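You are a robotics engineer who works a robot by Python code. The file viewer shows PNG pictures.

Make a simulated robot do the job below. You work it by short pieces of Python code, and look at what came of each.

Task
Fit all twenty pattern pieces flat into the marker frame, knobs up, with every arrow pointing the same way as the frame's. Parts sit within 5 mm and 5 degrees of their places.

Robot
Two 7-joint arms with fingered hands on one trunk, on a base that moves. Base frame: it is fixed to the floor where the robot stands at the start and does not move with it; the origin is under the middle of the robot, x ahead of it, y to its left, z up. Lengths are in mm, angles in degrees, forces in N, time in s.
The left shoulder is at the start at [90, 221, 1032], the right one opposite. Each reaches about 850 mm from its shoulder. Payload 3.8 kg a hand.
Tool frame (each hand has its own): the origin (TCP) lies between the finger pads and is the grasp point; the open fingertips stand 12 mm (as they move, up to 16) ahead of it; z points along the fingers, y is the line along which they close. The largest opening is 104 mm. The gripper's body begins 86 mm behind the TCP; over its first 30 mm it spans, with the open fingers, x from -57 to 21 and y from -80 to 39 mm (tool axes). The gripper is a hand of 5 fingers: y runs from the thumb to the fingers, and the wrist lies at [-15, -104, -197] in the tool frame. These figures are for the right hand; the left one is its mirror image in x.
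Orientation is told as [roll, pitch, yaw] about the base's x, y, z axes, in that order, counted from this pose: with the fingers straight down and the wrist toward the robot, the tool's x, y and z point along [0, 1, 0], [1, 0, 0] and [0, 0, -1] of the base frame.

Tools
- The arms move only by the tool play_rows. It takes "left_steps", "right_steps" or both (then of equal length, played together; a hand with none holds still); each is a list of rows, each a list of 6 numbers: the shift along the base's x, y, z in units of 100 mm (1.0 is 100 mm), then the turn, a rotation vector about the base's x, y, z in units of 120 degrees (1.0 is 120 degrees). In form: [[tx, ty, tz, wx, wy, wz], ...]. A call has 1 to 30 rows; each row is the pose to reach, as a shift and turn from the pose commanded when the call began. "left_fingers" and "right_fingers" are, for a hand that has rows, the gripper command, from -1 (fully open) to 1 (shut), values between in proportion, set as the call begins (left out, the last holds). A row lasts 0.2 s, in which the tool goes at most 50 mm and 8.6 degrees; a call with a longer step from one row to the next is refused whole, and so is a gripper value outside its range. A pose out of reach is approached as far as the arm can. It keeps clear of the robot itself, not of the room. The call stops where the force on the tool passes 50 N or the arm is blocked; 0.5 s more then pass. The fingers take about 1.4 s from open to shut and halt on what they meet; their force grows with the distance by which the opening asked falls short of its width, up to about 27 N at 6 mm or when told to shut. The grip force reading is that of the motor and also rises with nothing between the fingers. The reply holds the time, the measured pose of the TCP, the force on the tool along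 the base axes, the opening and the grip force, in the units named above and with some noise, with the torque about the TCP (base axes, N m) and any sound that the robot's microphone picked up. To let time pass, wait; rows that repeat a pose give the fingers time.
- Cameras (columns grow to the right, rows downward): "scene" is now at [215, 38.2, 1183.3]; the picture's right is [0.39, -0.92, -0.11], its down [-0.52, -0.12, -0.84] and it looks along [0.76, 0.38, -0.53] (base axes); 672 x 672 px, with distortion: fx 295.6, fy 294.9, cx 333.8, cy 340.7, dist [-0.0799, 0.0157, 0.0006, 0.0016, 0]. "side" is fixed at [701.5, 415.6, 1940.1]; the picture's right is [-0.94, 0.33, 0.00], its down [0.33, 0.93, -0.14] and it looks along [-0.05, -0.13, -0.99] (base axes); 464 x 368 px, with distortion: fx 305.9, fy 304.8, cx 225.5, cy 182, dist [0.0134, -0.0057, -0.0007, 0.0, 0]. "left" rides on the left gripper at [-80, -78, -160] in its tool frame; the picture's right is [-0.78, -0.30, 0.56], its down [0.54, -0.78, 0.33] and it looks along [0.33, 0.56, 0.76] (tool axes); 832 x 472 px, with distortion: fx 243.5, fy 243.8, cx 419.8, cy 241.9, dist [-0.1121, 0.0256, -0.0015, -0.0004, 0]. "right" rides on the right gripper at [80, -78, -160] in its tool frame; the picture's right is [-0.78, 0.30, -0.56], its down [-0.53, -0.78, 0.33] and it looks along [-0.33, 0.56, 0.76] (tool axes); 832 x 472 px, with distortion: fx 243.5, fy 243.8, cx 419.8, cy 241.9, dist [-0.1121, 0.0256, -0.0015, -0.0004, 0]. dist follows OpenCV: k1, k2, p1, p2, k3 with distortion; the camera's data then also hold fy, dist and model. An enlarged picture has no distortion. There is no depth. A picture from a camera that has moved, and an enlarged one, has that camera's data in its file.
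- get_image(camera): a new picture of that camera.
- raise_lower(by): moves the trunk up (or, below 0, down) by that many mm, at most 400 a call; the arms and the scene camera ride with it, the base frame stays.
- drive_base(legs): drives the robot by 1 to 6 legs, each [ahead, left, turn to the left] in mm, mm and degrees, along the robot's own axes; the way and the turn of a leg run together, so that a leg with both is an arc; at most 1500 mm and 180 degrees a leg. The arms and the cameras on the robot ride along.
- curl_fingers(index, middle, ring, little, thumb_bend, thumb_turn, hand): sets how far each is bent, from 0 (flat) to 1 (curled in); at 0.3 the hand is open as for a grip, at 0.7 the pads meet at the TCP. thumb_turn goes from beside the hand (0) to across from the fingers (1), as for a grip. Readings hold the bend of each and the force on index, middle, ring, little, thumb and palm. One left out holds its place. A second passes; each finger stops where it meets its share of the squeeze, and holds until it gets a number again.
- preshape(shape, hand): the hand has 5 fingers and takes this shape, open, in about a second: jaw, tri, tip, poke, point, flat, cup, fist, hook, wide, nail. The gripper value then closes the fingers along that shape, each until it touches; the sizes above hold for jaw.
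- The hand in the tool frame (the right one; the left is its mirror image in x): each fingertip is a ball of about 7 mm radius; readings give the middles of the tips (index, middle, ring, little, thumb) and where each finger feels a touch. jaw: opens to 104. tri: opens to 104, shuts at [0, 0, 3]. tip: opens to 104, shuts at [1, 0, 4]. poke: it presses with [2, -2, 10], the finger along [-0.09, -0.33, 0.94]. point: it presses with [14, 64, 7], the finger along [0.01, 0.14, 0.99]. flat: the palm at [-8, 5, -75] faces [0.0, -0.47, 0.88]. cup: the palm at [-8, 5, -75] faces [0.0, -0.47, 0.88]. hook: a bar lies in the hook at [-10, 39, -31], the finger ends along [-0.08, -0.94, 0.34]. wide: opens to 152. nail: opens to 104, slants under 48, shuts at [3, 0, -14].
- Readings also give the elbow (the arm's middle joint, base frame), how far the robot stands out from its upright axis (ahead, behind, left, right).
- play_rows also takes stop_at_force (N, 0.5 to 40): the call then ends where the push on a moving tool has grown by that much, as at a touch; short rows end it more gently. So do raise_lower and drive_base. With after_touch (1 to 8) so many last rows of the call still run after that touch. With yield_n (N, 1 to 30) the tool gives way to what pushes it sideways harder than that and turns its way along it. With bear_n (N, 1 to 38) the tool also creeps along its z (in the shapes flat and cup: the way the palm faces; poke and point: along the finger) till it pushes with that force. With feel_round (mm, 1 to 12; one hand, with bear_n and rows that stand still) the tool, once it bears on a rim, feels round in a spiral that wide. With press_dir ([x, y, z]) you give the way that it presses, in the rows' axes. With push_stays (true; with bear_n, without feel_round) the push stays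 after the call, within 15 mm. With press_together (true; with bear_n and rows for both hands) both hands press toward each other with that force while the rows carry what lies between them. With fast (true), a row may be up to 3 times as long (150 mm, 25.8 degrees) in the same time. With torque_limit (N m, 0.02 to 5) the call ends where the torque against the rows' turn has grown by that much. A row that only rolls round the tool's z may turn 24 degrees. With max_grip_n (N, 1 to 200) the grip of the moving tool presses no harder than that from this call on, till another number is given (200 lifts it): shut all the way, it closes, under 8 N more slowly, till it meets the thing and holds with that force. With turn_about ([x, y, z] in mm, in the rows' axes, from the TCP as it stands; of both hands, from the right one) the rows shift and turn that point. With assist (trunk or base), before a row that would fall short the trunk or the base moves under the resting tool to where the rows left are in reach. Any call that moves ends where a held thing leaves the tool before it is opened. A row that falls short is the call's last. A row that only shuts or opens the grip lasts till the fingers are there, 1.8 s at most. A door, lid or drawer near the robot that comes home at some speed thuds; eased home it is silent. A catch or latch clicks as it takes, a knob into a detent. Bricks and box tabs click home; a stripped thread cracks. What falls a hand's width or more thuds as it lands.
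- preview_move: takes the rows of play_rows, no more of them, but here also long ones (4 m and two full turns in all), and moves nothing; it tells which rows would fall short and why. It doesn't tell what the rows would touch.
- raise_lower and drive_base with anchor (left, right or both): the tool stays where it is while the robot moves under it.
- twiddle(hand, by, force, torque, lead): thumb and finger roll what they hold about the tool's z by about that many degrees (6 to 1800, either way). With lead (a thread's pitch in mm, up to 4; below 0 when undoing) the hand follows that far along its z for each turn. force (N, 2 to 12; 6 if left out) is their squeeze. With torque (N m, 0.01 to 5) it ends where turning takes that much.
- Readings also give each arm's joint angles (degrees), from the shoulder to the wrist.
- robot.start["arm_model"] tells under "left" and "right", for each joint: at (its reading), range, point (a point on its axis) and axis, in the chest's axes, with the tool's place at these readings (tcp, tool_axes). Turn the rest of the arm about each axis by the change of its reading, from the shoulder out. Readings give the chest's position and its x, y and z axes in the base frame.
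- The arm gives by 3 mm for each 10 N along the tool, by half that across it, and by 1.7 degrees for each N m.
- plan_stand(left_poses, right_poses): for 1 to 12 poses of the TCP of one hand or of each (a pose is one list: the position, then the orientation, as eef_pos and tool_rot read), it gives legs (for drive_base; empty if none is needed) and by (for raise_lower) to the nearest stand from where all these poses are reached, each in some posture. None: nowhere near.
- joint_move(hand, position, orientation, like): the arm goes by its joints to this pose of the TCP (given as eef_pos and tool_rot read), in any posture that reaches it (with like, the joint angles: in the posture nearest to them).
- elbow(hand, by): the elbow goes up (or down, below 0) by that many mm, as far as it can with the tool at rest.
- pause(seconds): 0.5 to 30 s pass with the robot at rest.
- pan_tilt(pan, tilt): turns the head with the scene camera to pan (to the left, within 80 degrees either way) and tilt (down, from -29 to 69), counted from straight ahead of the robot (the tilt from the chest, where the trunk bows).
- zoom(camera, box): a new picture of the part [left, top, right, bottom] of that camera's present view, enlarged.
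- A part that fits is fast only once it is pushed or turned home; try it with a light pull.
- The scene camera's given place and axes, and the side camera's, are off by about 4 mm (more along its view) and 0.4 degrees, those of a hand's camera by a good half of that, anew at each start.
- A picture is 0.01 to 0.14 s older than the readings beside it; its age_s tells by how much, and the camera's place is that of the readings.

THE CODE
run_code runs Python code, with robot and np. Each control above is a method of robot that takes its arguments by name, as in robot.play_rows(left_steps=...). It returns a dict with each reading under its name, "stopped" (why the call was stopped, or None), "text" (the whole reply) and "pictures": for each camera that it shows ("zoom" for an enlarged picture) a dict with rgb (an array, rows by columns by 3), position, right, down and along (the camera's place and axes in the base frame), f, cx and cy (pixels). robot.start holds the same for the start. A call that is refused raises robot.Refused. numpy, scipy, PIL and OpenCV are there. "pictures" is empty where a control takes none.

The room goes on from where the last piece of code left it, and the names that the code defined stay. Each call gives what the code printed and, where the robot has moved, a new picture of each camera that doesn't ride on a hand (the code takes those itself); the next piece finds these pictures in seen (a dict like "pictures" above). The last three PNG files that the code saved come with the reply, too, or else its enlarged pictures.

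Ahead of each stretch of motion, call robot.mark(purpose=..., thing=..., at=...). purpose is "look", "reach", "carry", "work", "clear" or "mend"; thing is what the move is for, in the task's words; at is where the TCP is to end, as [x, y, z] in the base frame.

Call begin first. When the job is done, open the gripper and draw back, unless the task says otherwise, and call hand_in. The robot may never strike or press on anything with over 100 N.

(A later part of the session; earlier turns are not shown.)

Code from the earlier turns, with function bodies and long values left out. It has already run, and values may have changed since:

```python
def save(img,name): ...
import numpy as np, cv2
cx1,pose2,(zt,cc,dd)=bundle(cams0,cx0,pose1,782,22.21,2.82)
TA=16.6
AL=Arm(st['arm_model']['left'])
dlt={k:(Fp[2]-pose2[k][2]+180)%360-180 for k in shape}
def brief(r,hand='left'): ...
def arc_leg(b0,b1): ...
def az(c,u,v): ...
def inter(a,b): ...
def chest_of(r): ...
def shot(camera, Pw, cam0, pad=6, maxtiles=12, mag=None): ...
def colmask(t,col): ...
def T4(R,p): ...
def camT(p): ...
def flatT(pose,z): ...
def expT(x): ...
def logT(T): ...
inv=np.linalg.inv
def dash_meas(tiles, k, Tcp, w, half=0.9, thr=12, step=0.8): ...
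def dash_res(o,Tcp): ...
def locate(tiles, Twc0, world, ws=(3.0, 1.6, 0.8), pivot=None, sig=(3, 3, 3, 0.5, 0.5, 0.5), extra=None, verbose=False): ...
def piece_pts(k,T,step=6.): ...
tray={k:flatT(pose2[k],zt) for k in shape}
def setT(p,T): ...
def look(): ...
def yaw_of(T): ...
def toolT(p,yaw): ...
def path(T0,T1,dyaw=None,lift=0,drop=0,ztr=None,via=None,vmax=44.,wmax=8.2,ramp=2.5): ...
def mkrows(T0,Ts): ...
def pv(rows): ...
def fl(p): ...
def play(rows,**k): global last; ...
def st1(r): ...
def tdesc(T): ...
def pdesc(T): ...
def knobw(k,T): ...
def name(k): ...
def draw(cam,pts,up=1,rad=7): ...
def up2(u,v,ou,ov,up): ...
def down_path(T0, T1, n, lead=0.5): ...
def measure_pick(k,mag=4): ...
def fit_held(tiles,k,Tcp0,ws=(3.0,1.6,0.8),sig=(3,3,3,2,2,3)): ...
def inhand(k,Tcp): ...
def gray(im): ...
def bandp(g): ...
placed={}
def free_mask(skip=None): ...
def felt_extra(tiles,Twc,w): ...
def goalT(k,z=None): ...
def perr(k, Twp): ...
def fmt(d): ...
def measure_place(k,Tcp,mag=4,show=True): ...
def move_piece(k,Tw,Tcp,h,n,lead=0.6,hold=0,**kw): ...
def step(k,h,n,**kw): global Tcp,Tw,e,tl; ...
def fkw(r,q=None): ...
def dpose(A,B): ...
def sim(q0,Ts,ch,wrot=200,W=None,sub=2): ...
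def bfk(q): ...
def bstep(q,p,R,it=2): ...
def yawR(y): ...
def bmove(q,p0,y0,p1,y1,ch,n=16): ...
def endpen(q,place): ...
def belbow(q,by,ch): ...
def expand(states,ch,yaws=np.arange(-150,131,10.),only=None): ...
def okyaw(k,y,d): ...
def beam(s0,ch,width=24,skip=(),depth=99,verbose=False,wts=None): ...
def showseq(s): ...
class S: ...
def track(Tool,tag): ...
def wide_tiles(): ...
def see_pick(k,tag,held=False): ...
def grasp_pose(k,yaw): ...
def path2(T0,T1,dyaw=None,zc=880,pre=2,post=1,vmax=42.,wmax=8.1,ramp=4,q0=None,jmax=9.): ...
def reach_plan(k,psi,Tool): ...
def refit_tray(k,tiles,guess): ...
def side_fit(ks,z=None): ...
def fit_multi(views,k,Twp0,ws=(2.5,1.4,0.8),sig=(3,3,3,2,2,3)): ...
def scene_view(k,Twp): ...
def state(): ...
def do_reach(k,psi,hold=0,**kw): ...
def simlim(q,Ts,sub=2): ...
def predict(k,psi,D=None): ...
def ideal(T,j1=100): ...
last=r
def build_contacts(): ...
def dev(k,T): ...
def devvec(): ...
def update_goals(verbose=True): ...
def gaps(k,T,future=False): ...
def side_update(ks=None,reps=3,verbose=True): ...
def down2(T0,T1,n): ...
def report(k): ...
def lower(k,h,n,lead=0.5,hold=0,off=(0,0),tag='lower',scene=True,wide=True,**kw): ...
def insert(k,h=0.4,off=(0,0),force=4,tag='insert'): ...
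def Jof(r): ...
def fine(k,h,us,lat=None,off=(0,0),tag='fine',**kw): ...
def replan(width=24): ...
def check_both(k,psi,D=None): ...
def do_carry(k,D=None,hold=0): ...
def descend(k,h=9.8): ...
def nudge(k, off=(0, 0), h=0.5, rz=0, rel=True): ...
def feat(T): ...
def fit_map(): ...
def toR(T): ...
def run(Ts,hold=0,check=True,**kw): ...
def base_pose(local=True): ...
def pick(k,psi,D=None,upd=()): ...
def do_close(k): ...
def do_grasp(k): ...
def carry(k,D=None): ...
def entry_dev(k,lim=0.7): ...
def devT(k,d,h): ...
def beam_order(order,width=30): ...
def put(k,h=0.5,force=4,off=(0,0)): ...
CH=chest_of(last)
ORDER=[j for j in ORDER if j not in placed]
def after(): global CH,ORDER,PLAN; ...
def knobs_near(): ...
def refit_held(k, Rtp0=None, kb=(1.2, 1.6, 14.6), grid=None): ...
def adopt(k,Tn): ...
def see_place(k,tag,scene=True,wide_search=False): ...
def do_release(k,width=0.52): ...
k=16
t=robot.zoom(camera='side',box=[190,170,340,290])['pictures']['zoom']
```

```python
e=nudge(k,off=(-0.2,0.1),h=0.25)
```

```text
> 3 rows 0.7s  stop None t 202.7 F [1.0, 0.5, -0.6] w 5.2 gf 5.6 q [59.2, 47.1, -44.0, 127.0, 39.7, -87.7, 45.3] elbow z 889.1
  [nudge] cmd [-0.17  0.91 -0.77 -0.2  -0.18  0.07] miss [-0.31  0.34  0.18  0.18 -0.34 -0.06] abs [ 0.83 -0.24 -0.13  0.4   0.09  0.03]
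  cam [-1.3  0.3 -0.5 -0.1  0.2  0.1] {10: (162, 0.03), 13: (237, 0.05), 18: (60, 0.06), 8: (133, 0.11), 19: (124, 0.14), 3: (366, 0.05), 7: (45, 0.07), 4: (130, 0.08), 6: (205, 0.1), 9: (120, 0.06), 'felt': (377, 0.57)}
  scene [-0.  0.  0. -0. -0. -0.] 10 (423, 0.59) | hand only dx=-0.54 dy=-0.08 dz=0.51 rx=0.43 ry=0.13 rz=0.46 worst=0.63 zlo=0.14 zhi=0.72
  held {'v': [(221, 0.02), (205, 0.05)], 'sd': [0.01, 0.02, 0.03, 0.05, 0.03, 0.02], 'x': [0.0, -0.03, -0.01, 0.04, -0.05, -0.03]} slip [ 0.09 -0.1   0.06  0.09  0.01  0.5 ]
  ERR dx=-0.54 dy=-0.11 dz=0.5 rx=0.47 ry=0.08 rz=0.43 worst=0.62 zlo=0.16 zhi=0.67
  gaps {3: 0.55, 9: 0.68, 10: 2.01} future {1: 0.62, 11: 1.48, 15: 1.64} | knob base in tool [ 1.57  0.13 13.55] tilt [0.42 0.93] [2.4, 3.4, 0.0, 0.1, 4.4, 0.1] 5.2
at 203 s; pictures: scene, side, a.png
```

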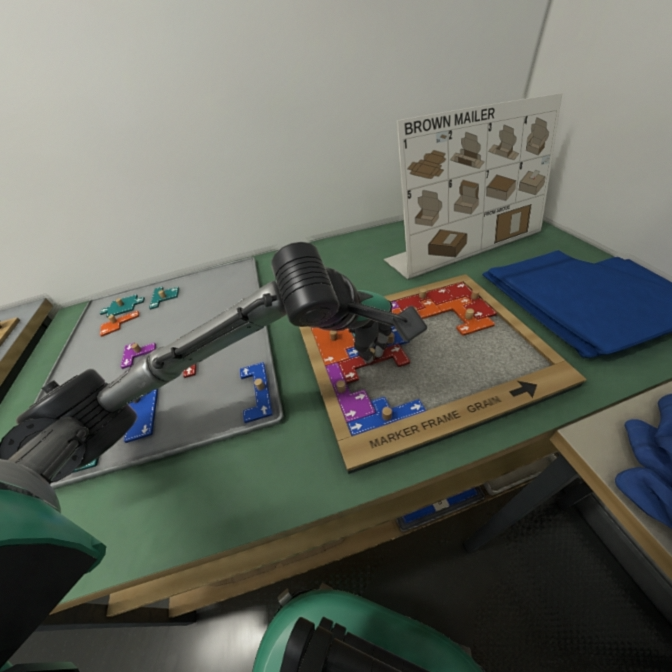

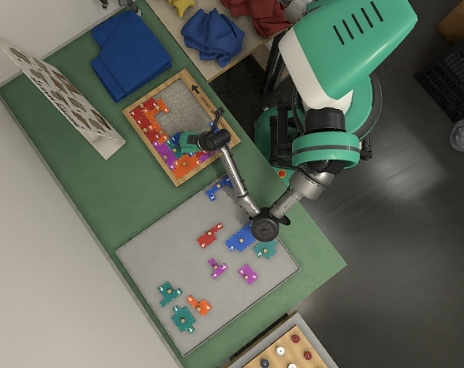

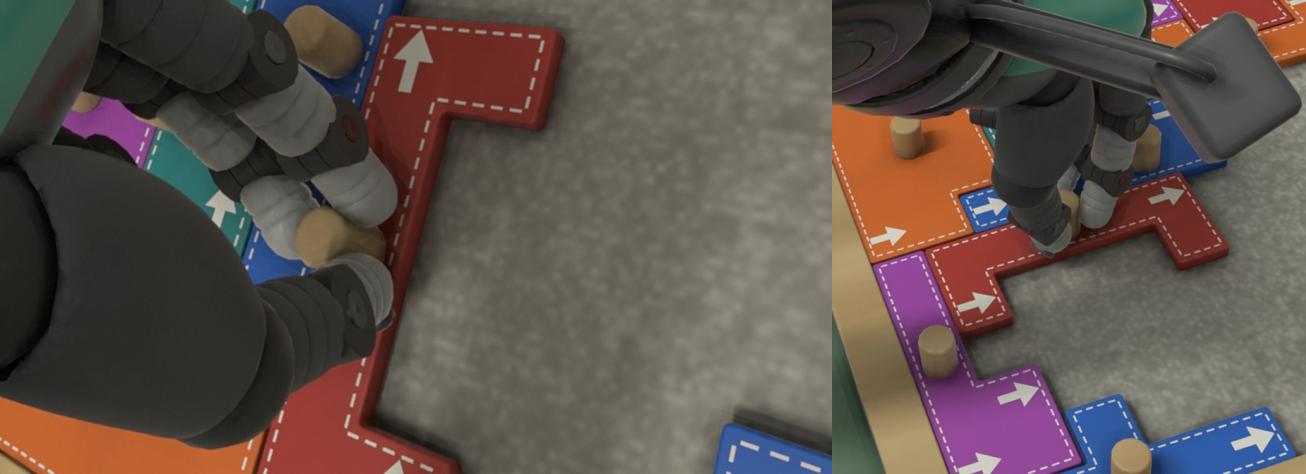

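```python
e=do_release(k,0.54); after()
```

```text
> 1 rows 1.8s  stop None t 204.5 F [-0.4, -0.3, 0.6] w 24.2 gf 0.0 q [59.2, 47.1, -44.0, 127.0, 39.7, -87.7, 45.2] elbow z 887.9
  [release] cmd [0. 0. 0. 0. 0. 0.] miss [ 0.05 -0.05 -0.03  0.02  0.02  0.  ] abs [ 0.88 -0.29 -0.16  0.42  0.1   0.04]
  cam [-1.4  0.3 -0.5 -0.1  0.1  0.1] {10: (143, 0.03), 13: (240, 0.05), 18: (60, 0.07), 8: (184, 0.13), 19: (168, 0.15), 3: (362, 0.07), 7: (48, 0.08), 4: (176, 0.08), 6: (251, 0.12), 9: (167, 0.04), 'felt': (373, 0.62)}
  scene [ 0.1 -0.1 -0.1  0.  -0.  -0. ] 10 (420, 0.62) | hand only dx=-0.66 dy=-0.2 dz=0.07 rx=-0.1 ry=-0.01 rz=0.5 worst=0.76 zlo=0.04 zhi=0.13
  held {'v': [(215, 0.02), (207, 0.04)], 'sd': [0.01, 0.02, 0.03, 0.04, 0.03, 0.02], 'x': [0.01, -0.03, 0.01, 0.04, -0.02, -0.02]} slip [-0.17 -0.15 -0.39 -0.51 -0.12  0.05]
  ERR dx=-0.65 dy=-0.23 dz=0.08 rx=-0.06 ry=-0.03 rz=0.49 worst=0.75 zlo=0.04 zhi=0.14
  goals: least gap 0.71 at (1, 3, (0, -1)) {1: [-0.1, -0.3, 0.2], 5: [0.4, -0.2, 0.2], 11: [-0.6, -0.3, 0.2], 12: [0.3, 0.0, 0.0], 17: [-0.5, -0.2, 0.0]}
total 60.1
 1 psi   30 D -181 c  20.5 pen  16.9 [ 66.  63. -19.  45.  32. -69.  37.] [ 67.  36. -41.  98.  95. -98. -62.] [963. 889.]
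11 psi -140 D   86 c  10.8 pen   7.5 [  81.   77.  -61.   51.  113. -113. -124.] [ 89.  41. -73. 107.  51. -73.  49.] [1005.  966.]
17 psi -170 D   91 c   4.8 pen   0.7 [  80.  114.  -78.  103.  120. -106. -142.] [ 92.  35. -75.  93.  69. -61.  15.] [1077.  974.]
15 psi -160 D   89 c   3.8 pen   0.1 [  76.  100.  -69.   96.  124. -102. -125.] [ 89.  38. -75. 109.  56. -68.  38.] [1053.  965.]
 5 psi   20 D -192 c   2.9 pen   0.0 [ 82.  93. -73.  75.  66. -57.  49.] [ 93.  32. -76.  89. 115. -89. -78.] [1034.  976.]
12 psi  -70 D  -89 c   2.1 pen   0.0 [ 86. 107. -79. 108. 117. -49. -41.] [ 92.  28. -75.  88. 110. -81. -64.] [1056.  970.]
20 psi  -80 D  -89 c   4.7 pen   2.2 [ 84. 103. -76. 134.  97. -45. -14.] [ 98.  -3. -75.  43. 110. -92. -86.] [1052.  994.]
 2 psi   50 D -179 c   7.2 pen   3.0 [ 96.  63. -77.  52.  48. -81.  79.] [ 96.   6. -73.  47. 102. -73. -57.] [1008.  989.]
14 psi -130 D   -6 c   3.3 pen   0.1 [  77.  100.  -74.   67.  130. -102. -125.] [ 93.  12. -72.  62. 100. -74. -53.] [1051.  974.]
at 204 s; pictures: scene, side, a.png
```

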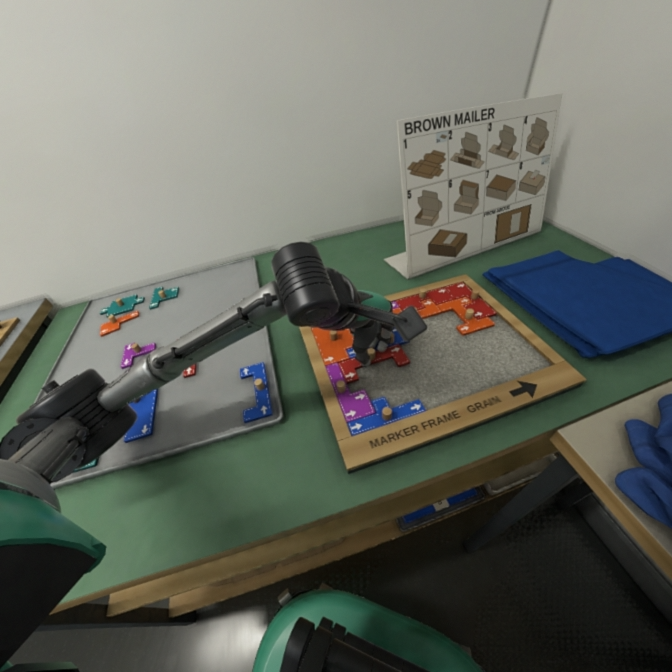

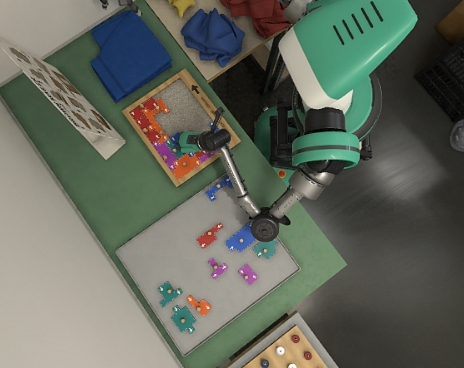

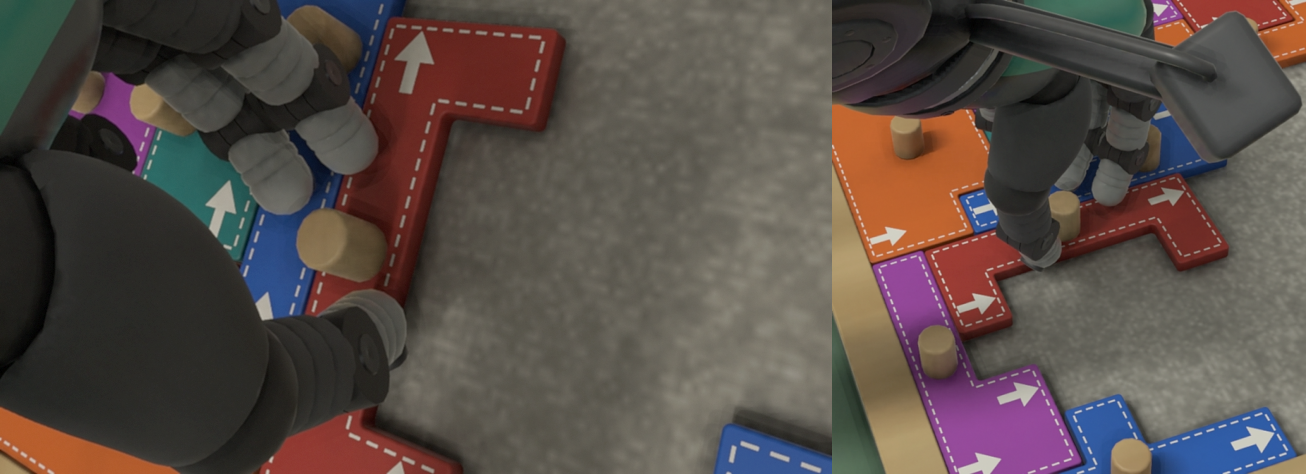

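```python
print(state())
pc,Rc=CH
def fkw(q):
    p_,R_=AL.fk(np.array(q,float)); return T4(Rc@R_,pc+Rc@p_)
def selfmotion(q,T,n=40,step=2.,sgn=1):
    out=[]; q=np.array(q,float)
    for i in range(n):
        J=np.array([dpose(fkw(q+np.eye(7)[j]*0.01),fkw(q))/0.01 for j in range(7)]).T
        nv=np.linalg.svd(J)[2][-1]; nv*=np.sign(nv[0])*sgn
        qq,err,pts=bstep((q+step*nv)[None],((T[:3,3]-pc)@Rc)[None],(Rc.T@T[:3,:3])[None],6); q=qq[0]
        out.append((q.copy(),(pc+Rc@pts[0,3]),err[0]))
    return out
q0=np.array(last['left_joint angles']); Tl=fkw(q0); Tl[2,3]+=45
Q,E,Z=simlim(q0,[Tl]); print(Q,Z)
sm_=selfmotion(Q[-1],Tl,n=70,step=2.)
for q,el,er in sm_[::5]: print(q.round(0),el.round(0),round(er,2))
```

```text
{'q': array([ 59.2,  47.1, -44. , 127. ,  39.7, -87.7,  45.2]), 'p': array([716.62508609,  93.54205101, 809.4390122 ]), 'y': np.float64(-49.3283163283763), 'left': frozenset({1, 2, 5, 11, 12, 14, 15, 17, 20}), 'c': 0, 'seq': []}
[[ 64.71020061  45.32051543 -41.32870233 127.04206415  44.71957703 -93.74941466  44.56111517]] [901.85171308]
[ 66.  46. -42. 127.  45. -93.  45.] [588. 455. 906.] 0.0
[ 71.  50. -48. 127.  48. -90.  48.] [593. 466. 927.] 0.0
[ 77.  52. -54. 127.  51. -87.  51.] [596. 474. 948.] 0.0
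[ 82.  55. -61. 127.  53. -84.  53.] [598. 480. 967.] 0.0
[ 89.  56. -67. 127.  55. -81.  55.] [600. 485. 986.] 0.0
[ 95.  58. -74. 127.  57. -78.  57.] [ 601.  488. 1003.] 0.0
[101.  58. -81. 127.  58. -76.  59.] [ 601.  490. 1020.] 0.0
[108.  59. -87. 127.  60. -73.  61.] [ 600.  491. 1037.] 0.0
[114.  59. -94. 127.  61. -70.  62.] [ 599.  491. 1053.] 0.0
[ 121.   58. -101.  127.   62.  -67.   64.] [ 597.  491. 1070.] 0.0
[ 127.   57. -108.  127.   64.  -65.   65.] [ 595.  489. 1087.] 0.0
[ 133.   56. -114.  127.   65.  -62.   67.] [ 592.  486. 1104.] 0.0
[ 140.   54. -121.  127.   67.  -58.   69.] [ 588.  482. 1123.] 0.0
[ 145.   52. -127.  127.   68.  -55.   71.] [ 583.  476. 1143.] 0.0
at 204 s; pictures: none, as the robot has not moved
```

```python
_state0=state
for i in (25,35,45):
    q=sm_[i][0]; s0=_state0(); s0['q']=q; s0['p']=Tl[:3,3].copy()
    state=lambda:dict(s0)
    print('elbow',sm_[i][1].round(0)); beam_order(ORDER)
state=_state0
```

```text
elbow [ 601.  488. 1003.]
total 34.9
 1 psi   10 D -181 c   3.5 pen   0.7 [ 90.  76. -72.  44.  75. -53.  19.] [ 92.  40. -75.  90. 116. -92. -83.] [1012.  980.]
11 psi -120 D   86 c   3.1 pen   0.0 [  86.   85.  -73.   59.  125.  -99. -108.] [ 94.  37. -79. 106.  46. -84.  72.] [1021.  980.]
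17 psi -150 D   91 c   4.6 pen   0.1 [  92.  117.  -87.  102.  124. -102. -127.] [ 95.  34. -81.  97.  56. -66.  44.] [1060.  987.]
15 psi -140 D   89 c   4.0 pen   0.0 [  86.  105.  -79.   98.  129.  -94. -112.] [ 92.  34. -79. 111.  47. -79.  63.] [1054.  972.]
 5 psi   40 D -192 c   2.9 pen   0.0 [ 86.  88. -74.  73.  56. -70.  70.] [ 92.  39. -76.  98. 111. -76. -60.] [1025.  978.]
12 psi -100 D  -89 c   1.9 pen   0.0 [ 86.  97. -76.  94. 128. -69. -74.] [ 95.  17. -78.  74. 114. -98. -92.] [1041.  981.]
20 psi  -80 D  -89 c   4.7 pen   2.0 [ 85. 103. -77. 134.  97. -45. -14.] [ 98.  -3. -76.  43. 110. -91. -86.] [1051.  995.]
 2 psi   50 D -179 c   7.0 pen   2.8 [ 96.  63. -78.  52.  49. -81.  79.] [ 97.   6. -73.  47. 102. -73. -57.] [1009.  990.]
14 psi -130 D   -6 c   3.3 pen   0.1 [  78.  100.  -74.   67.  130. -102. -125.] [ 94.  12. -72.  62. 101. -74. -53.] [1050.  975.]
elbow [ 600.  491. 1037.]
total 33.1
 1 psi    0 D -181 c   2.8 pen   0.0 [101.  76. -89.  39.  92. -49.   2.] [103.  38. -89.  86. 124. -92. -95.] [1022. 1017.]
11 psi -120 D   86 c   3.1 pen   0.0 [ 102.   86.  -91.   59.  127.  -98. -109.] [106.  37. -93. 106.  52. -77.  78.] [1027. 1027.]
17 psi -130 D   91 c   4.8 pen   0.3 [ 113.  122.  -98.  102.  121. -102. -109.] [106.  30. -93.  97.  54. -72.  72.] [1011. 1027.]
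15 psi -130 D   89 c   4.3 pen   0.0 [ 106.  108.  -94.   99.  126.  -93. -102.] [104.  32. -92. 110.  51. -79.  79.] [1030. 1019.]
 5 psi   40 D -192 c   2.9 pen   0.0 [104.  88. -93.  73.  57. -70.  70.] [104.  40. -91.  98. 120. -69. -63.] [1028. 1019.]
12 psi -100 D  -89 c   1.8 pen   0.0 [105.  97. -94.  94. 125. -71. -73.] [104.  18. -90.  74. 125. -92. -96.] [1030. 1018.]
20 psi  -80 D  -89 c   4.6 pen   2.0 [107. 103. -97. 134.  94. -49. -14.] [103.  -2. -88.  43. 123. -87. -88.] [1027. 1015.]
 2 psi   50 D -179 c   5.7 pen   1.4 [ 112.   63. -106.   52.   62.  -75.   83.] [103.   7. -88.  47. 117. -67. -59.] [1038. 1014.]
14 psi -120 D   -6 c   3.1 pen   0.0 [ 104.  103.  -94.   69.  126. -101. -115.] [103.  17. -89.  70. 111. -59. -42.] [1031. 1015.]
elbow [ 597.  491. 1070.]
total 40.1
 1 psi    0 D -181 c   2.8 pen   0.0 [ 112.   75. -107.   39.   99.  -47.    1.] [ 113.   37. -103.   86.  133.  -86.  -99.] [1032. 1054.]
11 psi -100 D   86 c   3.2 pen   0.0 [ 123.   94. -110.   69.  127.  -85.  -90.] [ 116.   29. -104.  102.   59.  -84.  100.] [1023. 1066.]
17 psi -180 D   91 c  10.6 pen   5.8 [  93.  112.  -86.  105.  112. -112. -147.] [ 94.  35. -78.  89.  80. -58.   0.] [1052.  984.]
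15 psi -150 D   89 c   3.5 pen   0.0 [  81.  103.  -75.   97.  127.  -98. -119.] [ 91.  36. -78. 111.  51. -73.  51.] [1054.  970.]
 5 psi   40 D -192 c   2.9 pen   0.0 [ 85.  88. -73.  73.  56. -70.  70.] [ 92.  39. -76.  98. 111. -76. -60.] [1025.  976.]
12 psi -100 D  -89 c   1.9 pen   0.0 [ 85.  97. -76.  94. 128. -69. -74.] [ 95.  17. -77.  74. 114. -99. -92.] [1041.  980.]
20 psi  -80 D  -89 c   4.7 pen   2.0 [ 84. 103. -76. 134.  97. -45. -14.] [ 98.  -3. -75.  43. 110. -92. -86.] [1052.  994.]
 2 psi   50 D -179 c   7.1 pen   2.9 [ 96.  63. -78.  52.  48. -81.  79.] [ 96.   6. -73.  47. 102. -73. -57.] [1008.  989.]
14 psi -130 D   -6 c   3.3 pen   0.1 [  77.  100.  -74.   67.  130. -102. -125.] [ 93.  12. -72.  62. 100. -74. -53.] [1051.  974.]
at 204 s; pictures: none, as the robot has not moved
```

```python
B=base_pose(); S.Tool=B
Ts=[T4(B[:3,:3],B[:3,3]+[0,0,h]) for h in (6,22,39,48)]
run(Ts,check=False); S.Tool=Ts[-1]
r=robot.elbow(hand='left',by=135); print(r['text'][:600]); last=r
print(last['left_joint angles'],last['left_elbow'],last['left_eef_pos'],last['left_tool_rot'])
CH=chest_of(last); PLAN=beam_order(ORDER)
```

```text
> 4 rows 1.3s  stop None t 205.8 F [-0.5, 0.2, 0.7] w 24.2 gf 0.1 q [64.8, 44.9, -41.0, 126.9, 44.8, -94.2, 44.4] elbow z 902.4
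time_s: 207.6
left_eef_pos: [718.3, 95.5, 858.4]
left_tool_rot: [0.6, -1.3, -32.7]
left_contact_force: [0.8, 0.3, 0.8]
left_ft_torque: [0.0, -0.01, -0.02]
left_gripper_width: 24.2
left_gripper_force: 0.1
left_shape: tri
left_bend: [0.6, 0.61, 0.95, 0.97, 0.6, 1.0]
left_finger forces: [0.0, 0.1, 0.1, 0.1, 0.0, 0.0]
left_fingertips: [[-9.0, 19.0, 4.0], [9.3, 18.6, 4.1], [24.8, -7.0, -56.5], [35.5, -9.0, -62.0], [0.3, -20.7, 3.0]]
left_joint angles: [108.2, 58.8, -87.2, 127.2, 60.0, -72.9, 60.8]
left_elbow: [599.4, 487.2, 1033.7]
right_eef_pos: [786.3, -363.2, 1005.7]
right_tool_rot: [0.0, 0.0, -
[108.2, 58.8, -87.2, 127.2, 60.0, -72.9, 60.8] [599.4, 487.2, 1033.7] [718.3, 95.5, 858.4] [0.6, -1.3, -32.7]
total 32.6
 1 psi    0 D -181 c   2.8 pen   0.0 [101.  75. -89.  39.  92. -49.   1.] [103.  38. -89.  86. 124. -92. -95.] [1020. 1015.]
11 psi -120 D   86 c   3.1 pen   0.0 [ 103.   85.  -91.   58.  127.  -98. -109.] [106.  37. -93. 106.  53. -77.  78.] [1025. 1026.]
17 psi -130 D   91 c   4.7 pen   0.3 [ 114.  122.  -98.  102.  121. -102. -109.] [106.  30. -93.  97.  54. -73.  72.] [1008. 1026.]
15 psi -130 D   89 c   4.3 pen   0.0 [ 106.  108.  -94.   99.  126.  -93. -102.] [104.  32. -92. 110.  51. -79.  79.] [1027. 1018.]
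 5 psi   40 D -192 c   2.9 pen   0.0 [104.  88. -93.  72.  57. -70.  70.] [104.  41. -91.  98. 120. -69. -63.] [1026. 1019.]
12 psi -100 D  -89 c   1.8 pen   0.0 [106.  97. -94.  94. 125. -72. -73.] [104.  18. -90.  74. 125. -92. -96.] [1027. 1017.]
20 psi  -80 D  -89 c   4.4 pen   1.9 [108. 103. -97. 134.  94. -50. -14.] [103.  -2. -88.  43. 123. -87. -88.] [1024. 1014.]
 2 psi   50 D -179 c   5.5 pen   1.1 [ 112.   62. -106.   51.   62.  -75.   82.] [103.   7. -88.  47. 117. -68. -59.] [1036. 1013.]
14 psi -120 D   -6 c   3.1 pen   0.0 [ 104.  103.  -93.   69.  126. -101. -115.] [104.  17. -89.  70. 111. -60. -42.] [1029. 1014.]
at 208 s; pictures: scene, side
```

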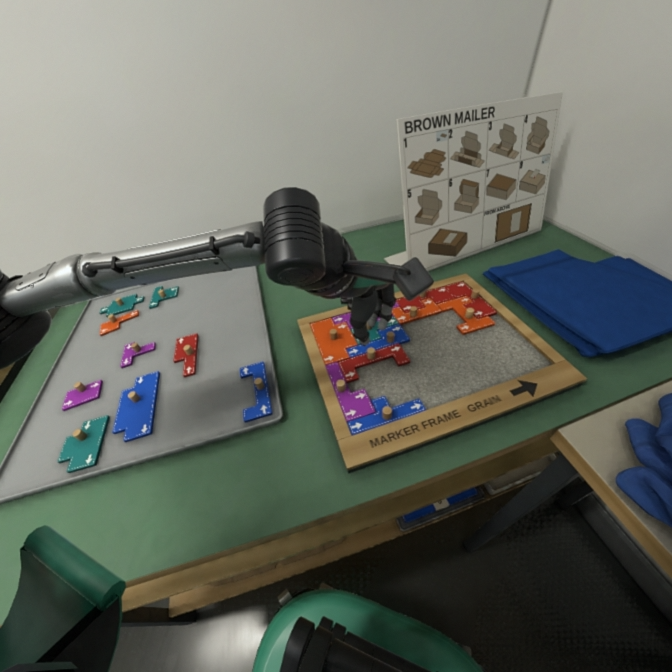

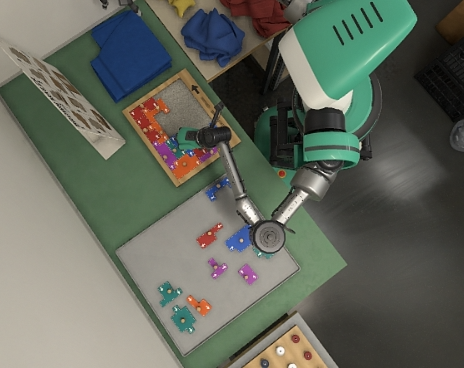

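```python
def reach_plan(k,psi,Tool):
    T1=grasp_pose(k,TA+psi); T1[2,3]=zt+42
    y0=(yaw_of(Tool)-TA+230)%360-230
    return T1,path2(Tool,T1,dyaw=psi-y0,zc=885,pre=0 if Tool[2,3]>850 else 2,q0=last['left_joint angles'])
print(dlt[1],dlt[5],dlt[2]); Dn=lambda k:dlt[k]-360 if dlt[k]>150 else dlt[k]
k=1; predict(1,0,Dn(1)); predict(1,15,Dn(1)); predict(1,30,Dn(1))
```

```text
178.83494235627876 168.45696169320956 -179.23239331702533
1 0 rows 22 29 pick [100.  76. -87.  40.  90. -50.   2.] place [102.  38. -88.  86. 123. -93. -94.] minmargin [60. 52. 59. 16. 36. 19. 78.] err 0.0 elbow 1019 1011 1011
1 15 rows 21 29 pick [101.  76. -88.  45.  76. -53.  27.] place [103.  44. -88.  92. 124. -83. -83.] minmargin [59. 52. 59. 16. 37. 29. 89.] err 0.0 elbow 1020 1014 1014
1 30 rows 21 30 pick [101.  73. -88.  45.  65. -59.  47.] place [103.  49. -89.  98. 122. -74. -70.] minmargin [ 58.  50.  58.  16.  40.  38. 102.] err 0.0 elbow 1020 1016 1016
at 208 s; pictures: none, as the robot has not moved
```

```python
k=1; pick(1,15,Dn(1),upd=[16,9,3,13]); e=carry(k,Dn(1)); knobs_near()
```

```text
> 21 rows 4.5s  stop None t 212.1 F [0.6, -0.2, 0.8] w 25.5 gf 0.0 q [102.6, 77.7, -84.7, 47.9, 72.5, -56.8, 27.4] elbow z 1029.8
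  [reach] cmd [237.71 592.54 -26.2   -0.56   1.36  64.18] miss [-0.32 -0.35 -0.02 -0.1  -0.1   0.06] abs [ 0.66 -0.3  -0.59 -0.19  0.06  0.22]
  knob in tool [ 0.83  2.24 41.97] [ 1.5  0.8  0.5 -0.   0.1  0.1] (181, 0.01)
  side 16 [-0.67 -0.47  0.46] change [-0.02  0.03  0.04] n 478 mad 0.03
  side 9 [-0.79 -0.54 -0.11] change [-0.02 -0.04  0.  ] n 428 mad 0.03
  side 3 [-0.01 -0.09  0.12] change [-0.09 -0.09  0.05] n 395 mad 0.03
  side 13 [ 0.58 -0.39 -0.46] change [-0.08 -0.1   0.  ] n 410 mad 0.02
  goals: least gap 0.75 at (5, 13, (-1, 0)) {1: [-0.2, -0.3, 0.2], 5: [0.4, -0.2, 0.2], 11: [-0.6, -0.3, 0.2], 12: [0.3, 0.0, 0.0], 17: [-0.6, -0.2, 0.1]}
> 3 rows 1.0s  stop None t 213.1 F [-0.2, 0.1, -0.2] w 25.5 gf 0.1 q [98.6, 77.3, -85.3, 47.3, 74.1, -53.0, 28.6] elbow z 1021.8
  [down] cmd [  0.12   0.17 -27.59  -0.09   0.05  -0.  ] miss [ 0.29 -1.14 -1.16 -0.01 -0.04  0.02] abs [ 1.15 -1.26 -1.73 -0.01  0.07  0.21]
  knob in tool [ 1.72  2.15 13.24] [ 1.7  0.4 -0.9  0.1 -0.1  0.2] (121, 0.01)
> 1 rows 1.4s  stop None t 214.5 F [-0.3, -0.2, 0.0] w 4.2 gf 4.6 q [98.6, 77.1, -85.2, 47.1, 74.1, -53.0, 28.5] elbow z 1021.8
   [2.0, 3.1, 0.1, 0.0, 4.4, 0.0]
  held {'n': 143, 'mad': 0.005, 'sd': [0.04, 0.02, 0.09, 0.1, 0.06, 0.03], 'x': [0.09, 1.54, -0.42, 0.03, -0.03, 1.67]} knob base in tool [ 2.19  0.67 13.67] tilt [-0.07  0.05]
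> 30 rows 6.5s  stop None t 221.0 F [-0.8, 0.7, -0.5] w 1.4 gf 4.9 q [105.0, 43.1, -86.4, 92.1, 125.2, -86.9, -81.1] elbow z 1026.6
  [carry] cmd [-279.35 -602.37   36.99    0.14   -0.24  177.43] miss [ 0.04  0.25  0.42  0.31 -0.17  0.06] abs [ 1.07  0.15 -0.26  0.18 -0.29  0.24]
  cam [-0.   1.6 -0.6 -0.1  0.1 -0. ] {10: (158, 0.03), 13: (276, 0.03), 18: (190, 0.03), 3: (355, 0.02), 7: (85, 0.02), 4: (31, 0.02), 9: (250, 0.02), 16: (352, 0.02), 'felt': (4, 0.66)}
  scene [ 0.  -0.2 -1.4  0.   0.   0. ] 12 (358, 0.38) | hand only dx=-0.59 dy=0.33 dz=31.11 rx=1.73 ry=0.24 rz=-0.27 worst=0.75 zlo=29.97 zhi=32.26
  held {'v': [(143, 0.03), (175, 0.02)], 'sd': [0.01, 0.01, 0.02, 0.04, 0.03, 0.02], 'x': [0.11, -0.09, -0.28, -0.03, -0.03, 0.03]} slip [-0.19  0.07 -0.59  1.46 -0.04 -0.3 ]
  ERR dx=-0.48 dy=0.25 dz=30.83 rx=1.71 ry=0.21 rz=-0.24 worst=0.62 zlo=29.72 zhi=31.94
  gaps {3: 0.5, 13: 1.45, 16: 0.34} future {5: 1.28, 15: 1.85} | knob base in tool [ 2.02  0.56 14.26] tilt [-0.42  1.47] [3.1, 5.3, 0.0, 0.1, 6.0, 0.0] 1.4
> 4 rows 1.0s  stop None t 222.0 F [-0.5, 0.1, -0.4] w 1.4 gf 5.5 q [103.6, 43.3, -88.1, 91.5, 125.6, -85.0, -83.5] elbow z 1019.9
  [lower] cmd [  0.3   -0.19 -20.85  -0.65   1.34   0.29] miss [-0.32 -0.09  0.17 -0.03 -0.31 -0.25] abs [ 0.73 -0.11 -0.28  0.12 -0.36 -0.05]
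  cam [ 0.9 -0.5  0.2  0.   0.1 -0. ] {10: (145, 0.04), 13: (246, 0.04), 18: (172, 0.02), 3: (348, 0.03), 7: (15, 0.01), 9: (210, 0.02), 16: (343, 0.02)}
  scene [ 0.1  0.1 -0.4  0.   0.  -0. ] 11 (344, 0.42) | hand only dx=-0.1 dy=-0.18 dz=10.24 rx=0.33 ry=-0.09 rz=-0.26 worst=0.43 zlo=10.0 zhi=10.48
  held {'v': [(145, 0.06), (188, 0.07)], 'sd': [0.02, 0.01, 0.02, 0.05, 0.03, 0.02], 'x': [0.1, -0.18, -0.68, -0.1, 0.15, 0.07]} slip [-0.02 -0.08 -0.42 -0.06  0.18  0.05]
  ERR dx=-0.0 dy=-0.35 dz=9.56 rx=0.23 ry=0.06 rz=-0.2 worst=0.54 zlo=9.39 zhi=9.73
  gaps {3: 0.56, 13: 0.82, 16: 0.78} future {5: 0.73, 15: 1.38} | knob base in tool [ 1.99  0.62 14.67] tilt [-0.23  1.45] [3.3, 5.3, 0.0, 0.0, 6.0, 0.0] 1.4
  knob 13 in tool [-33.1  60.3  25.6]
  knob 3 in tool [-62.4 -14.4  24.2]
  knob 16 in tool [ 11.1 -43.   23.3]
at 222 s; pictures: scene, side, a.png
```

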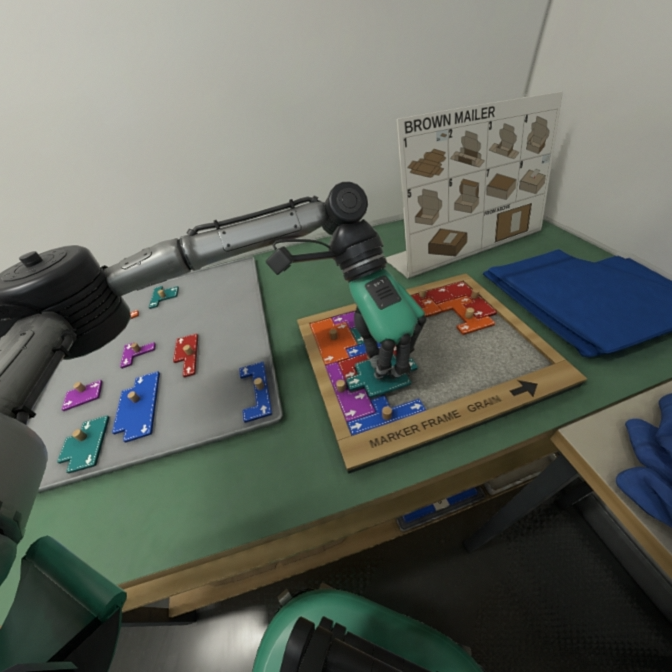

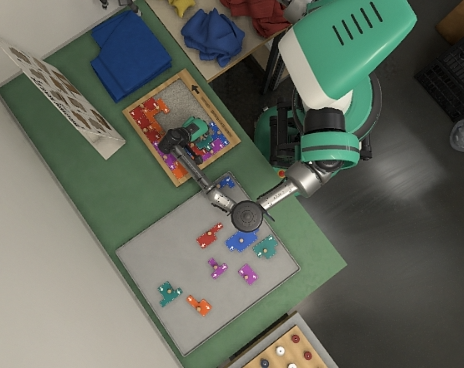

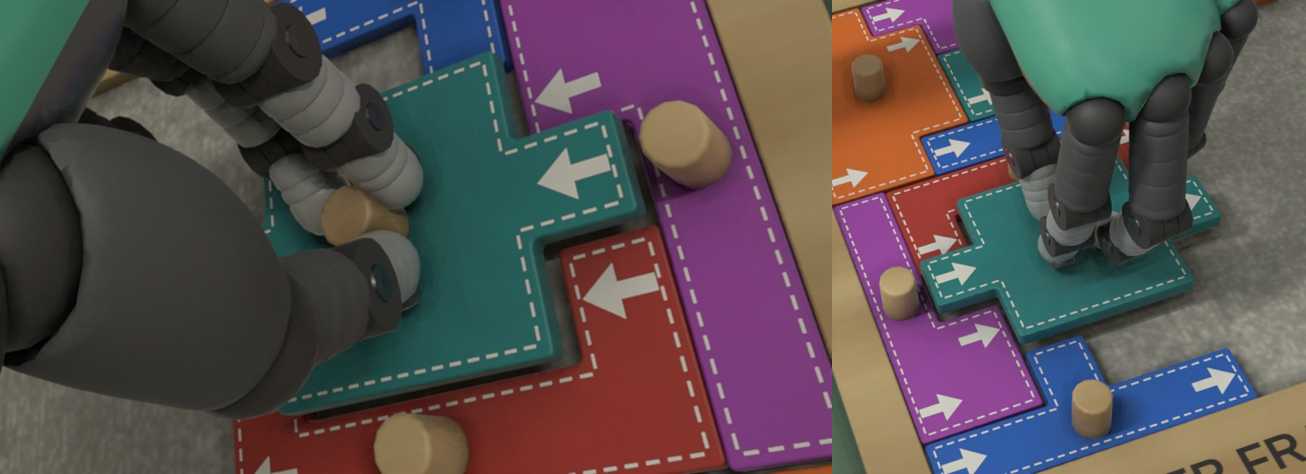

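```python
e=put(k,h=0.2)
```

```text
entry [-0.08 -0.44  0.16] min gap 0.68 goal [-0.18 -0.3   0.24]
> 6 rows 1.5s  stop None t 223.5 F [-0.8, -0.4, -0.3] w 1.4 gf 5.3 q [102.6, 43.1, -88.3, 91.0, 125.0, -84.5, -84.2] elbow z 1013.9
  [insert] cmd [ 0.2   0.08 -9.26 -0.13  0.02  0.05] miss [ 0.42  0.21  0.49  0.15 -0.31 -0.14] abs [ 1.33  0.16  0.11  0.27 -0.48 -0.05]
  cam [ 0.4  0.9  0.7 -0.1 -0.   0.1] {10: (139, 0.05), 13: (251, 0.04), 18: (147, 0.04), 3: (370, 0.03), 9: (189, 0.04), 16: (348, 0.06)}
  scene [-0.   0.  -0.4 -0.   0.  -0. ] 11 (342, 0.53) | hand only dx=-0.22 dy=0.69 dz=1.37 rx=0.38 ry=0.0 rz=0.17 worst=0.85 zlo=1.14 zhi=1.59
  held {'v': [(143, 0.04), (177, 0.03)], 'sd': [0.01, 0.01, 0.02, 0.04, 0.03, 0.02], 'x': [0.15, -0.12, -0.32, -0.07, -0.07, 0.01]} slip [ 0.02  0.03  0.36 -0.02 -0.12  0.32]
  ERR dx=-0.07 dy=0.57 dz=1.05 rx=0.32 ry=-0.07 rz=0.17 worst=0.74 zlo=0.82 zhi=1.27
  gaps {3: 0.92, 13: 1.53, 16: 0.43} future {5: 1.56, 15: 1.4} | knob base in tool [ 2.01  0.61 14.31] tilt [-0.35  1.4 ] [3.2, 5.4, 0.1, 0.1, 6.0, 0.0] 1.4
at 224 s; pictures: scene, side, a.png
```

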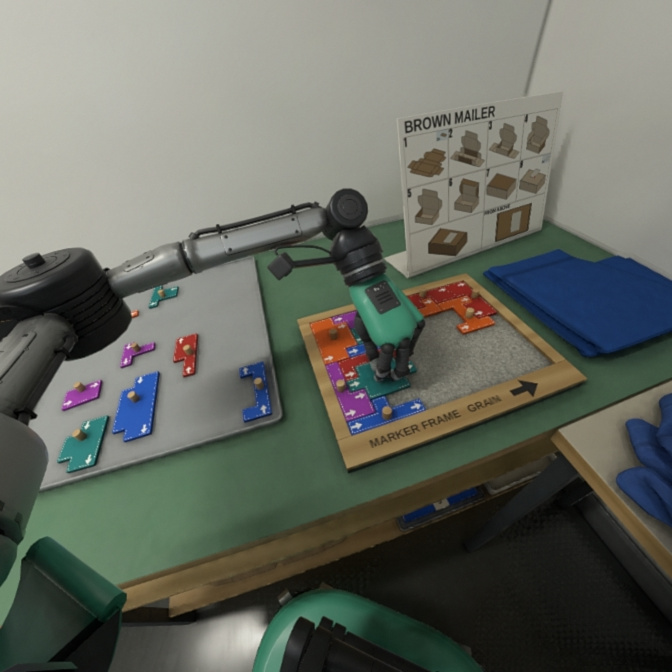

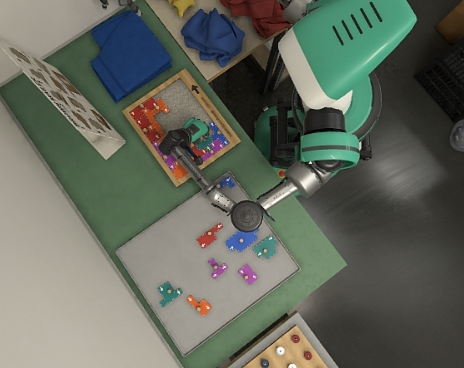

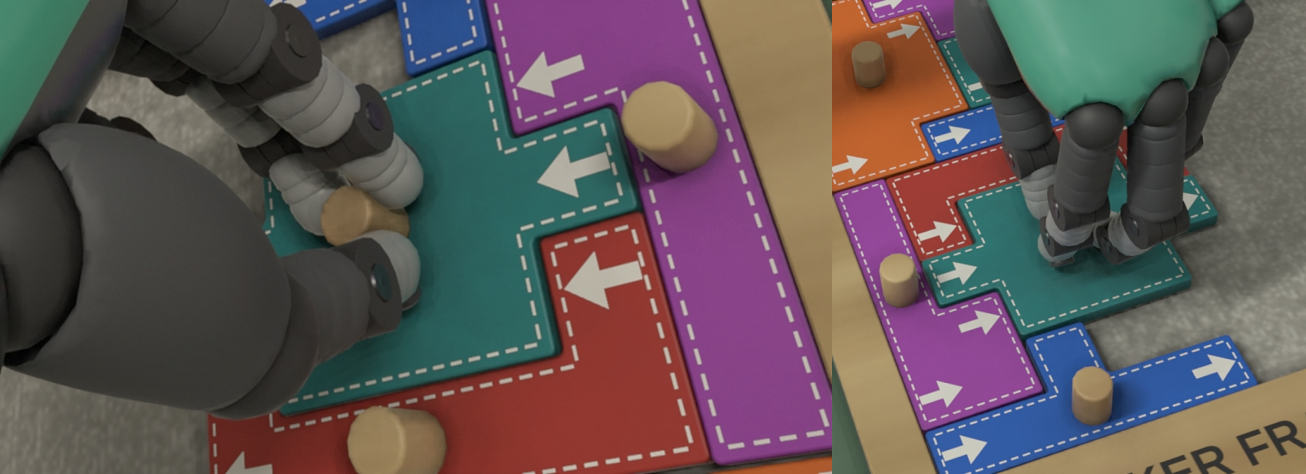

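```python
e=do_release(k,0.55); after()
```

```text
> 1 rows 1.6s  stop None t 225.1 F [0.4, -0.5, -0.2] w 24.7 gf 0.1 q [102.6, 43.2, -88.3, 91.2, 124.9, -84.4, -84.1] elbow z 1012.4
  [release] cmd [ 0.    0.   -0.52  0.    0.    0.  ] miss [-0.65 -0.1  -0.78  0.02 -0.03  0.  ] abs [ 0.69  0.05 -0.67  0.29 -0.51 -0.04]
  cam [ 1.1  1.9 -0.2  0.1 -0.   0.1] {10: (137, 0.06), 13: (225, 0.04), 18: (129, 0.04), 3: (363, 0.03), 9: (190, 0.05), 16: (299, 0.09)}
  scene [ 0. -0. -0.  0.  0.  0.] 11 (333, 0.5) | hand only dx=-0.28 dy=0.52 dz=0.16 rx=0.07 ry=0.1 rz=0.05 worst=0.57 zlo=0.04 zhi=0.27
  held {'v': [(133, 0.02), (149, 0.03)], 'sd': [0.01, 0.01, 0.02, 0.04, 0.03, 0.02], 'x': [0.12, -0.07, -0.18, -0.02, -0.09, 0.0]} slip [ 0.    0.52  0.23 -0.3   0.08 -0.12]
  ERR dx=-0.16 dy=0.45 dz=-0.02 rx=0.05 ry=0.02 rz=0.06 worst=0.5 zlo=-0.06 zhi=0.01
  goals: least gap 0.75 at (5, 13, (-1, 0)) {5: [0.4, -0.1, 0.2], 11: [-0.6, -0.3, 0.2], 12: [0.3, 0.0, 0.0], 17: [-0.6, -0.2, 0.1]}
total 30.0
11 psi -120 D   86 c   3.1 pen   0.0 [ 102.   86.  -91.   59.  127.  -98. -109.] [106.  37. -93. 106.  52. -77.  78.] [1025. 1024.]
17 psi -130 D   91 c   4.8 pen   0.3 [ 113.  122.  -98.  102.  121. -102. -109.] [106.  30. -93.  97.  54. -73.  71.] [1010. 1024.]
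15 psi -130 D   89 c   4.3 pen   0.0 [ 105.  108.  -94.   99.  126.  -93. -102.] [104.  32. -91. 110.  51. -80.  79.] [1029. 1016.]
 5 psi   40 D -192 c   2.9 pen   0.0 [103.  88. -91.  73.  57. -70.  70.] [103.  41. -90.  98. 120. -69. -63.] [1026. 1016.]
12 psi -100 D  -89 c   1.8 pen   0.0 [105.  97. -93.  95. 125. -71. -73.] [104.  18. -90.  74. 124. -92. -95.] [1028. 1015.]
20 psi  -80 D  -89 c   4.7 pen   2.1 [107. 103. -96. 135.  94. -50. -14.] [103.  -2. -87.  43. 123. -87. -88.] [1026. 1013.]
 2 psi   50 D -179 c   5.4 pen   1.1 [ 111.   63. -105.   52.   61.  -76.   83.] [103.   8. -87.  47. 116. -68. -58.] [1035. 1012.]
14 psi -120 D   -6 c   3.1 pen   0.0 [ 103.  103.  -93.   69.  126. -101. -115.] [103.  17. -88.  70. 110. -60. -42.] [1030. 1012.]
at 225 s; pictures: scene, side, a.png
```

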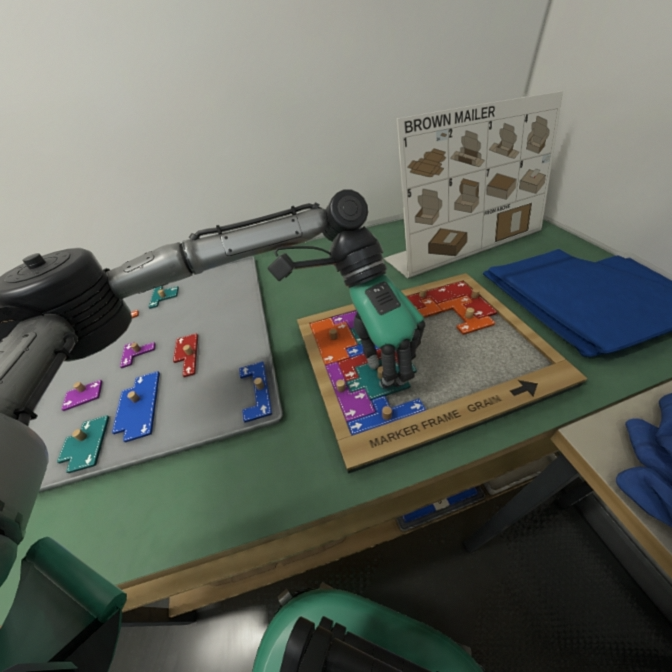

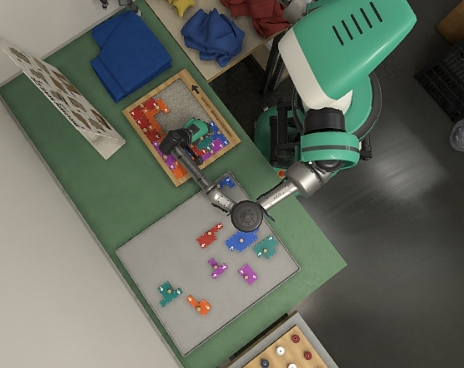

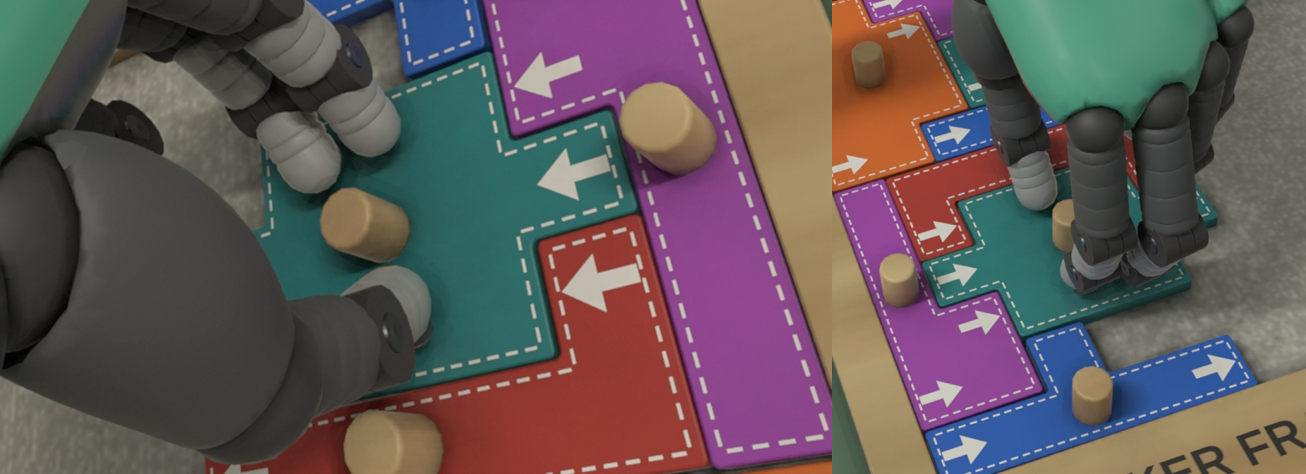

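```python
def knobs_plan(k,psi):
    Tg=grasp_pose(k,TA+psi); Tp=goalT(k)@inv(tray[k])@Tg
    print('  place:',{j:(inv(Tp)@np.r_[knobw(j,placed[j]),1])[:2].round(0).tolist() for j in placed if np.linalg.norm((inv(Tp)@np.r_[knobw(j,placed[j]),1])[:2])<70},
          'pick:',{j:(inv(Tg)@np.r_[knobw(j,tray[j]),1])[:2].round(0).tolist() for j in tray if j!=k and np.linalg.norm((inv(Tg)@np.r_[knobw(j,tray[j]),1])[:2])<70})
for psi in (-130,-120,-110,-100): predict(11,psi); knobs_plan(11,psi)
```

```text
11 -130 rows 19 26 pick [ 101.   82.  -89.   54.  124. -104. -118.] place [107.  40. -94. 108.  55. -70.  68.] minmargin [58. 56. 53. 27. 34.  5. 54.] err 0.0 elbow 1016 1024 1028
  place: {4: [15.0, 49.0], 9: [32.0, -29.0]} pick: {}
11 -120 rows 19 26 pick [ 102.   86.  -90.   58.  127.  -98. -109.] place [106.  37. -93. 107.  52. -78.  78.] minmargin [59. 53. 54. 24. 34. 10. 63.] err 0.0 elbow 1016 1024 1024
  place: {4: [7.0, 51.0], 9: [37.0, -23.0]} pick: {}
11 -110 rows 18 27 pick [ 102.   90.  -91.   63.  129.  -92. -100.] place [105.  34. -91. 105.  51. -85.  87.] minmargin [60. 50. 56. 22. 35. 16. 72.] err 0.0 elbow 1016 1020 1020
  place: {4: [-2.0, 51.0], 9: [41.0, -16.0]} pick: {}
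11 -100 rows 18 27 pick [103.  94. -92.  69. 129. -85. -91.] place [103.  31. -90. 102.  50. -93.  95.] minmargin [61. 46. 55. 20. 35. 20. 77.] err 0.0 elbow 1016 1014 1014
  place: {4: [-10.0, 50.0], 9: [44.0, -9.0]} pick: {}
at 225 s; pictures: none, as the robot has not moved
```

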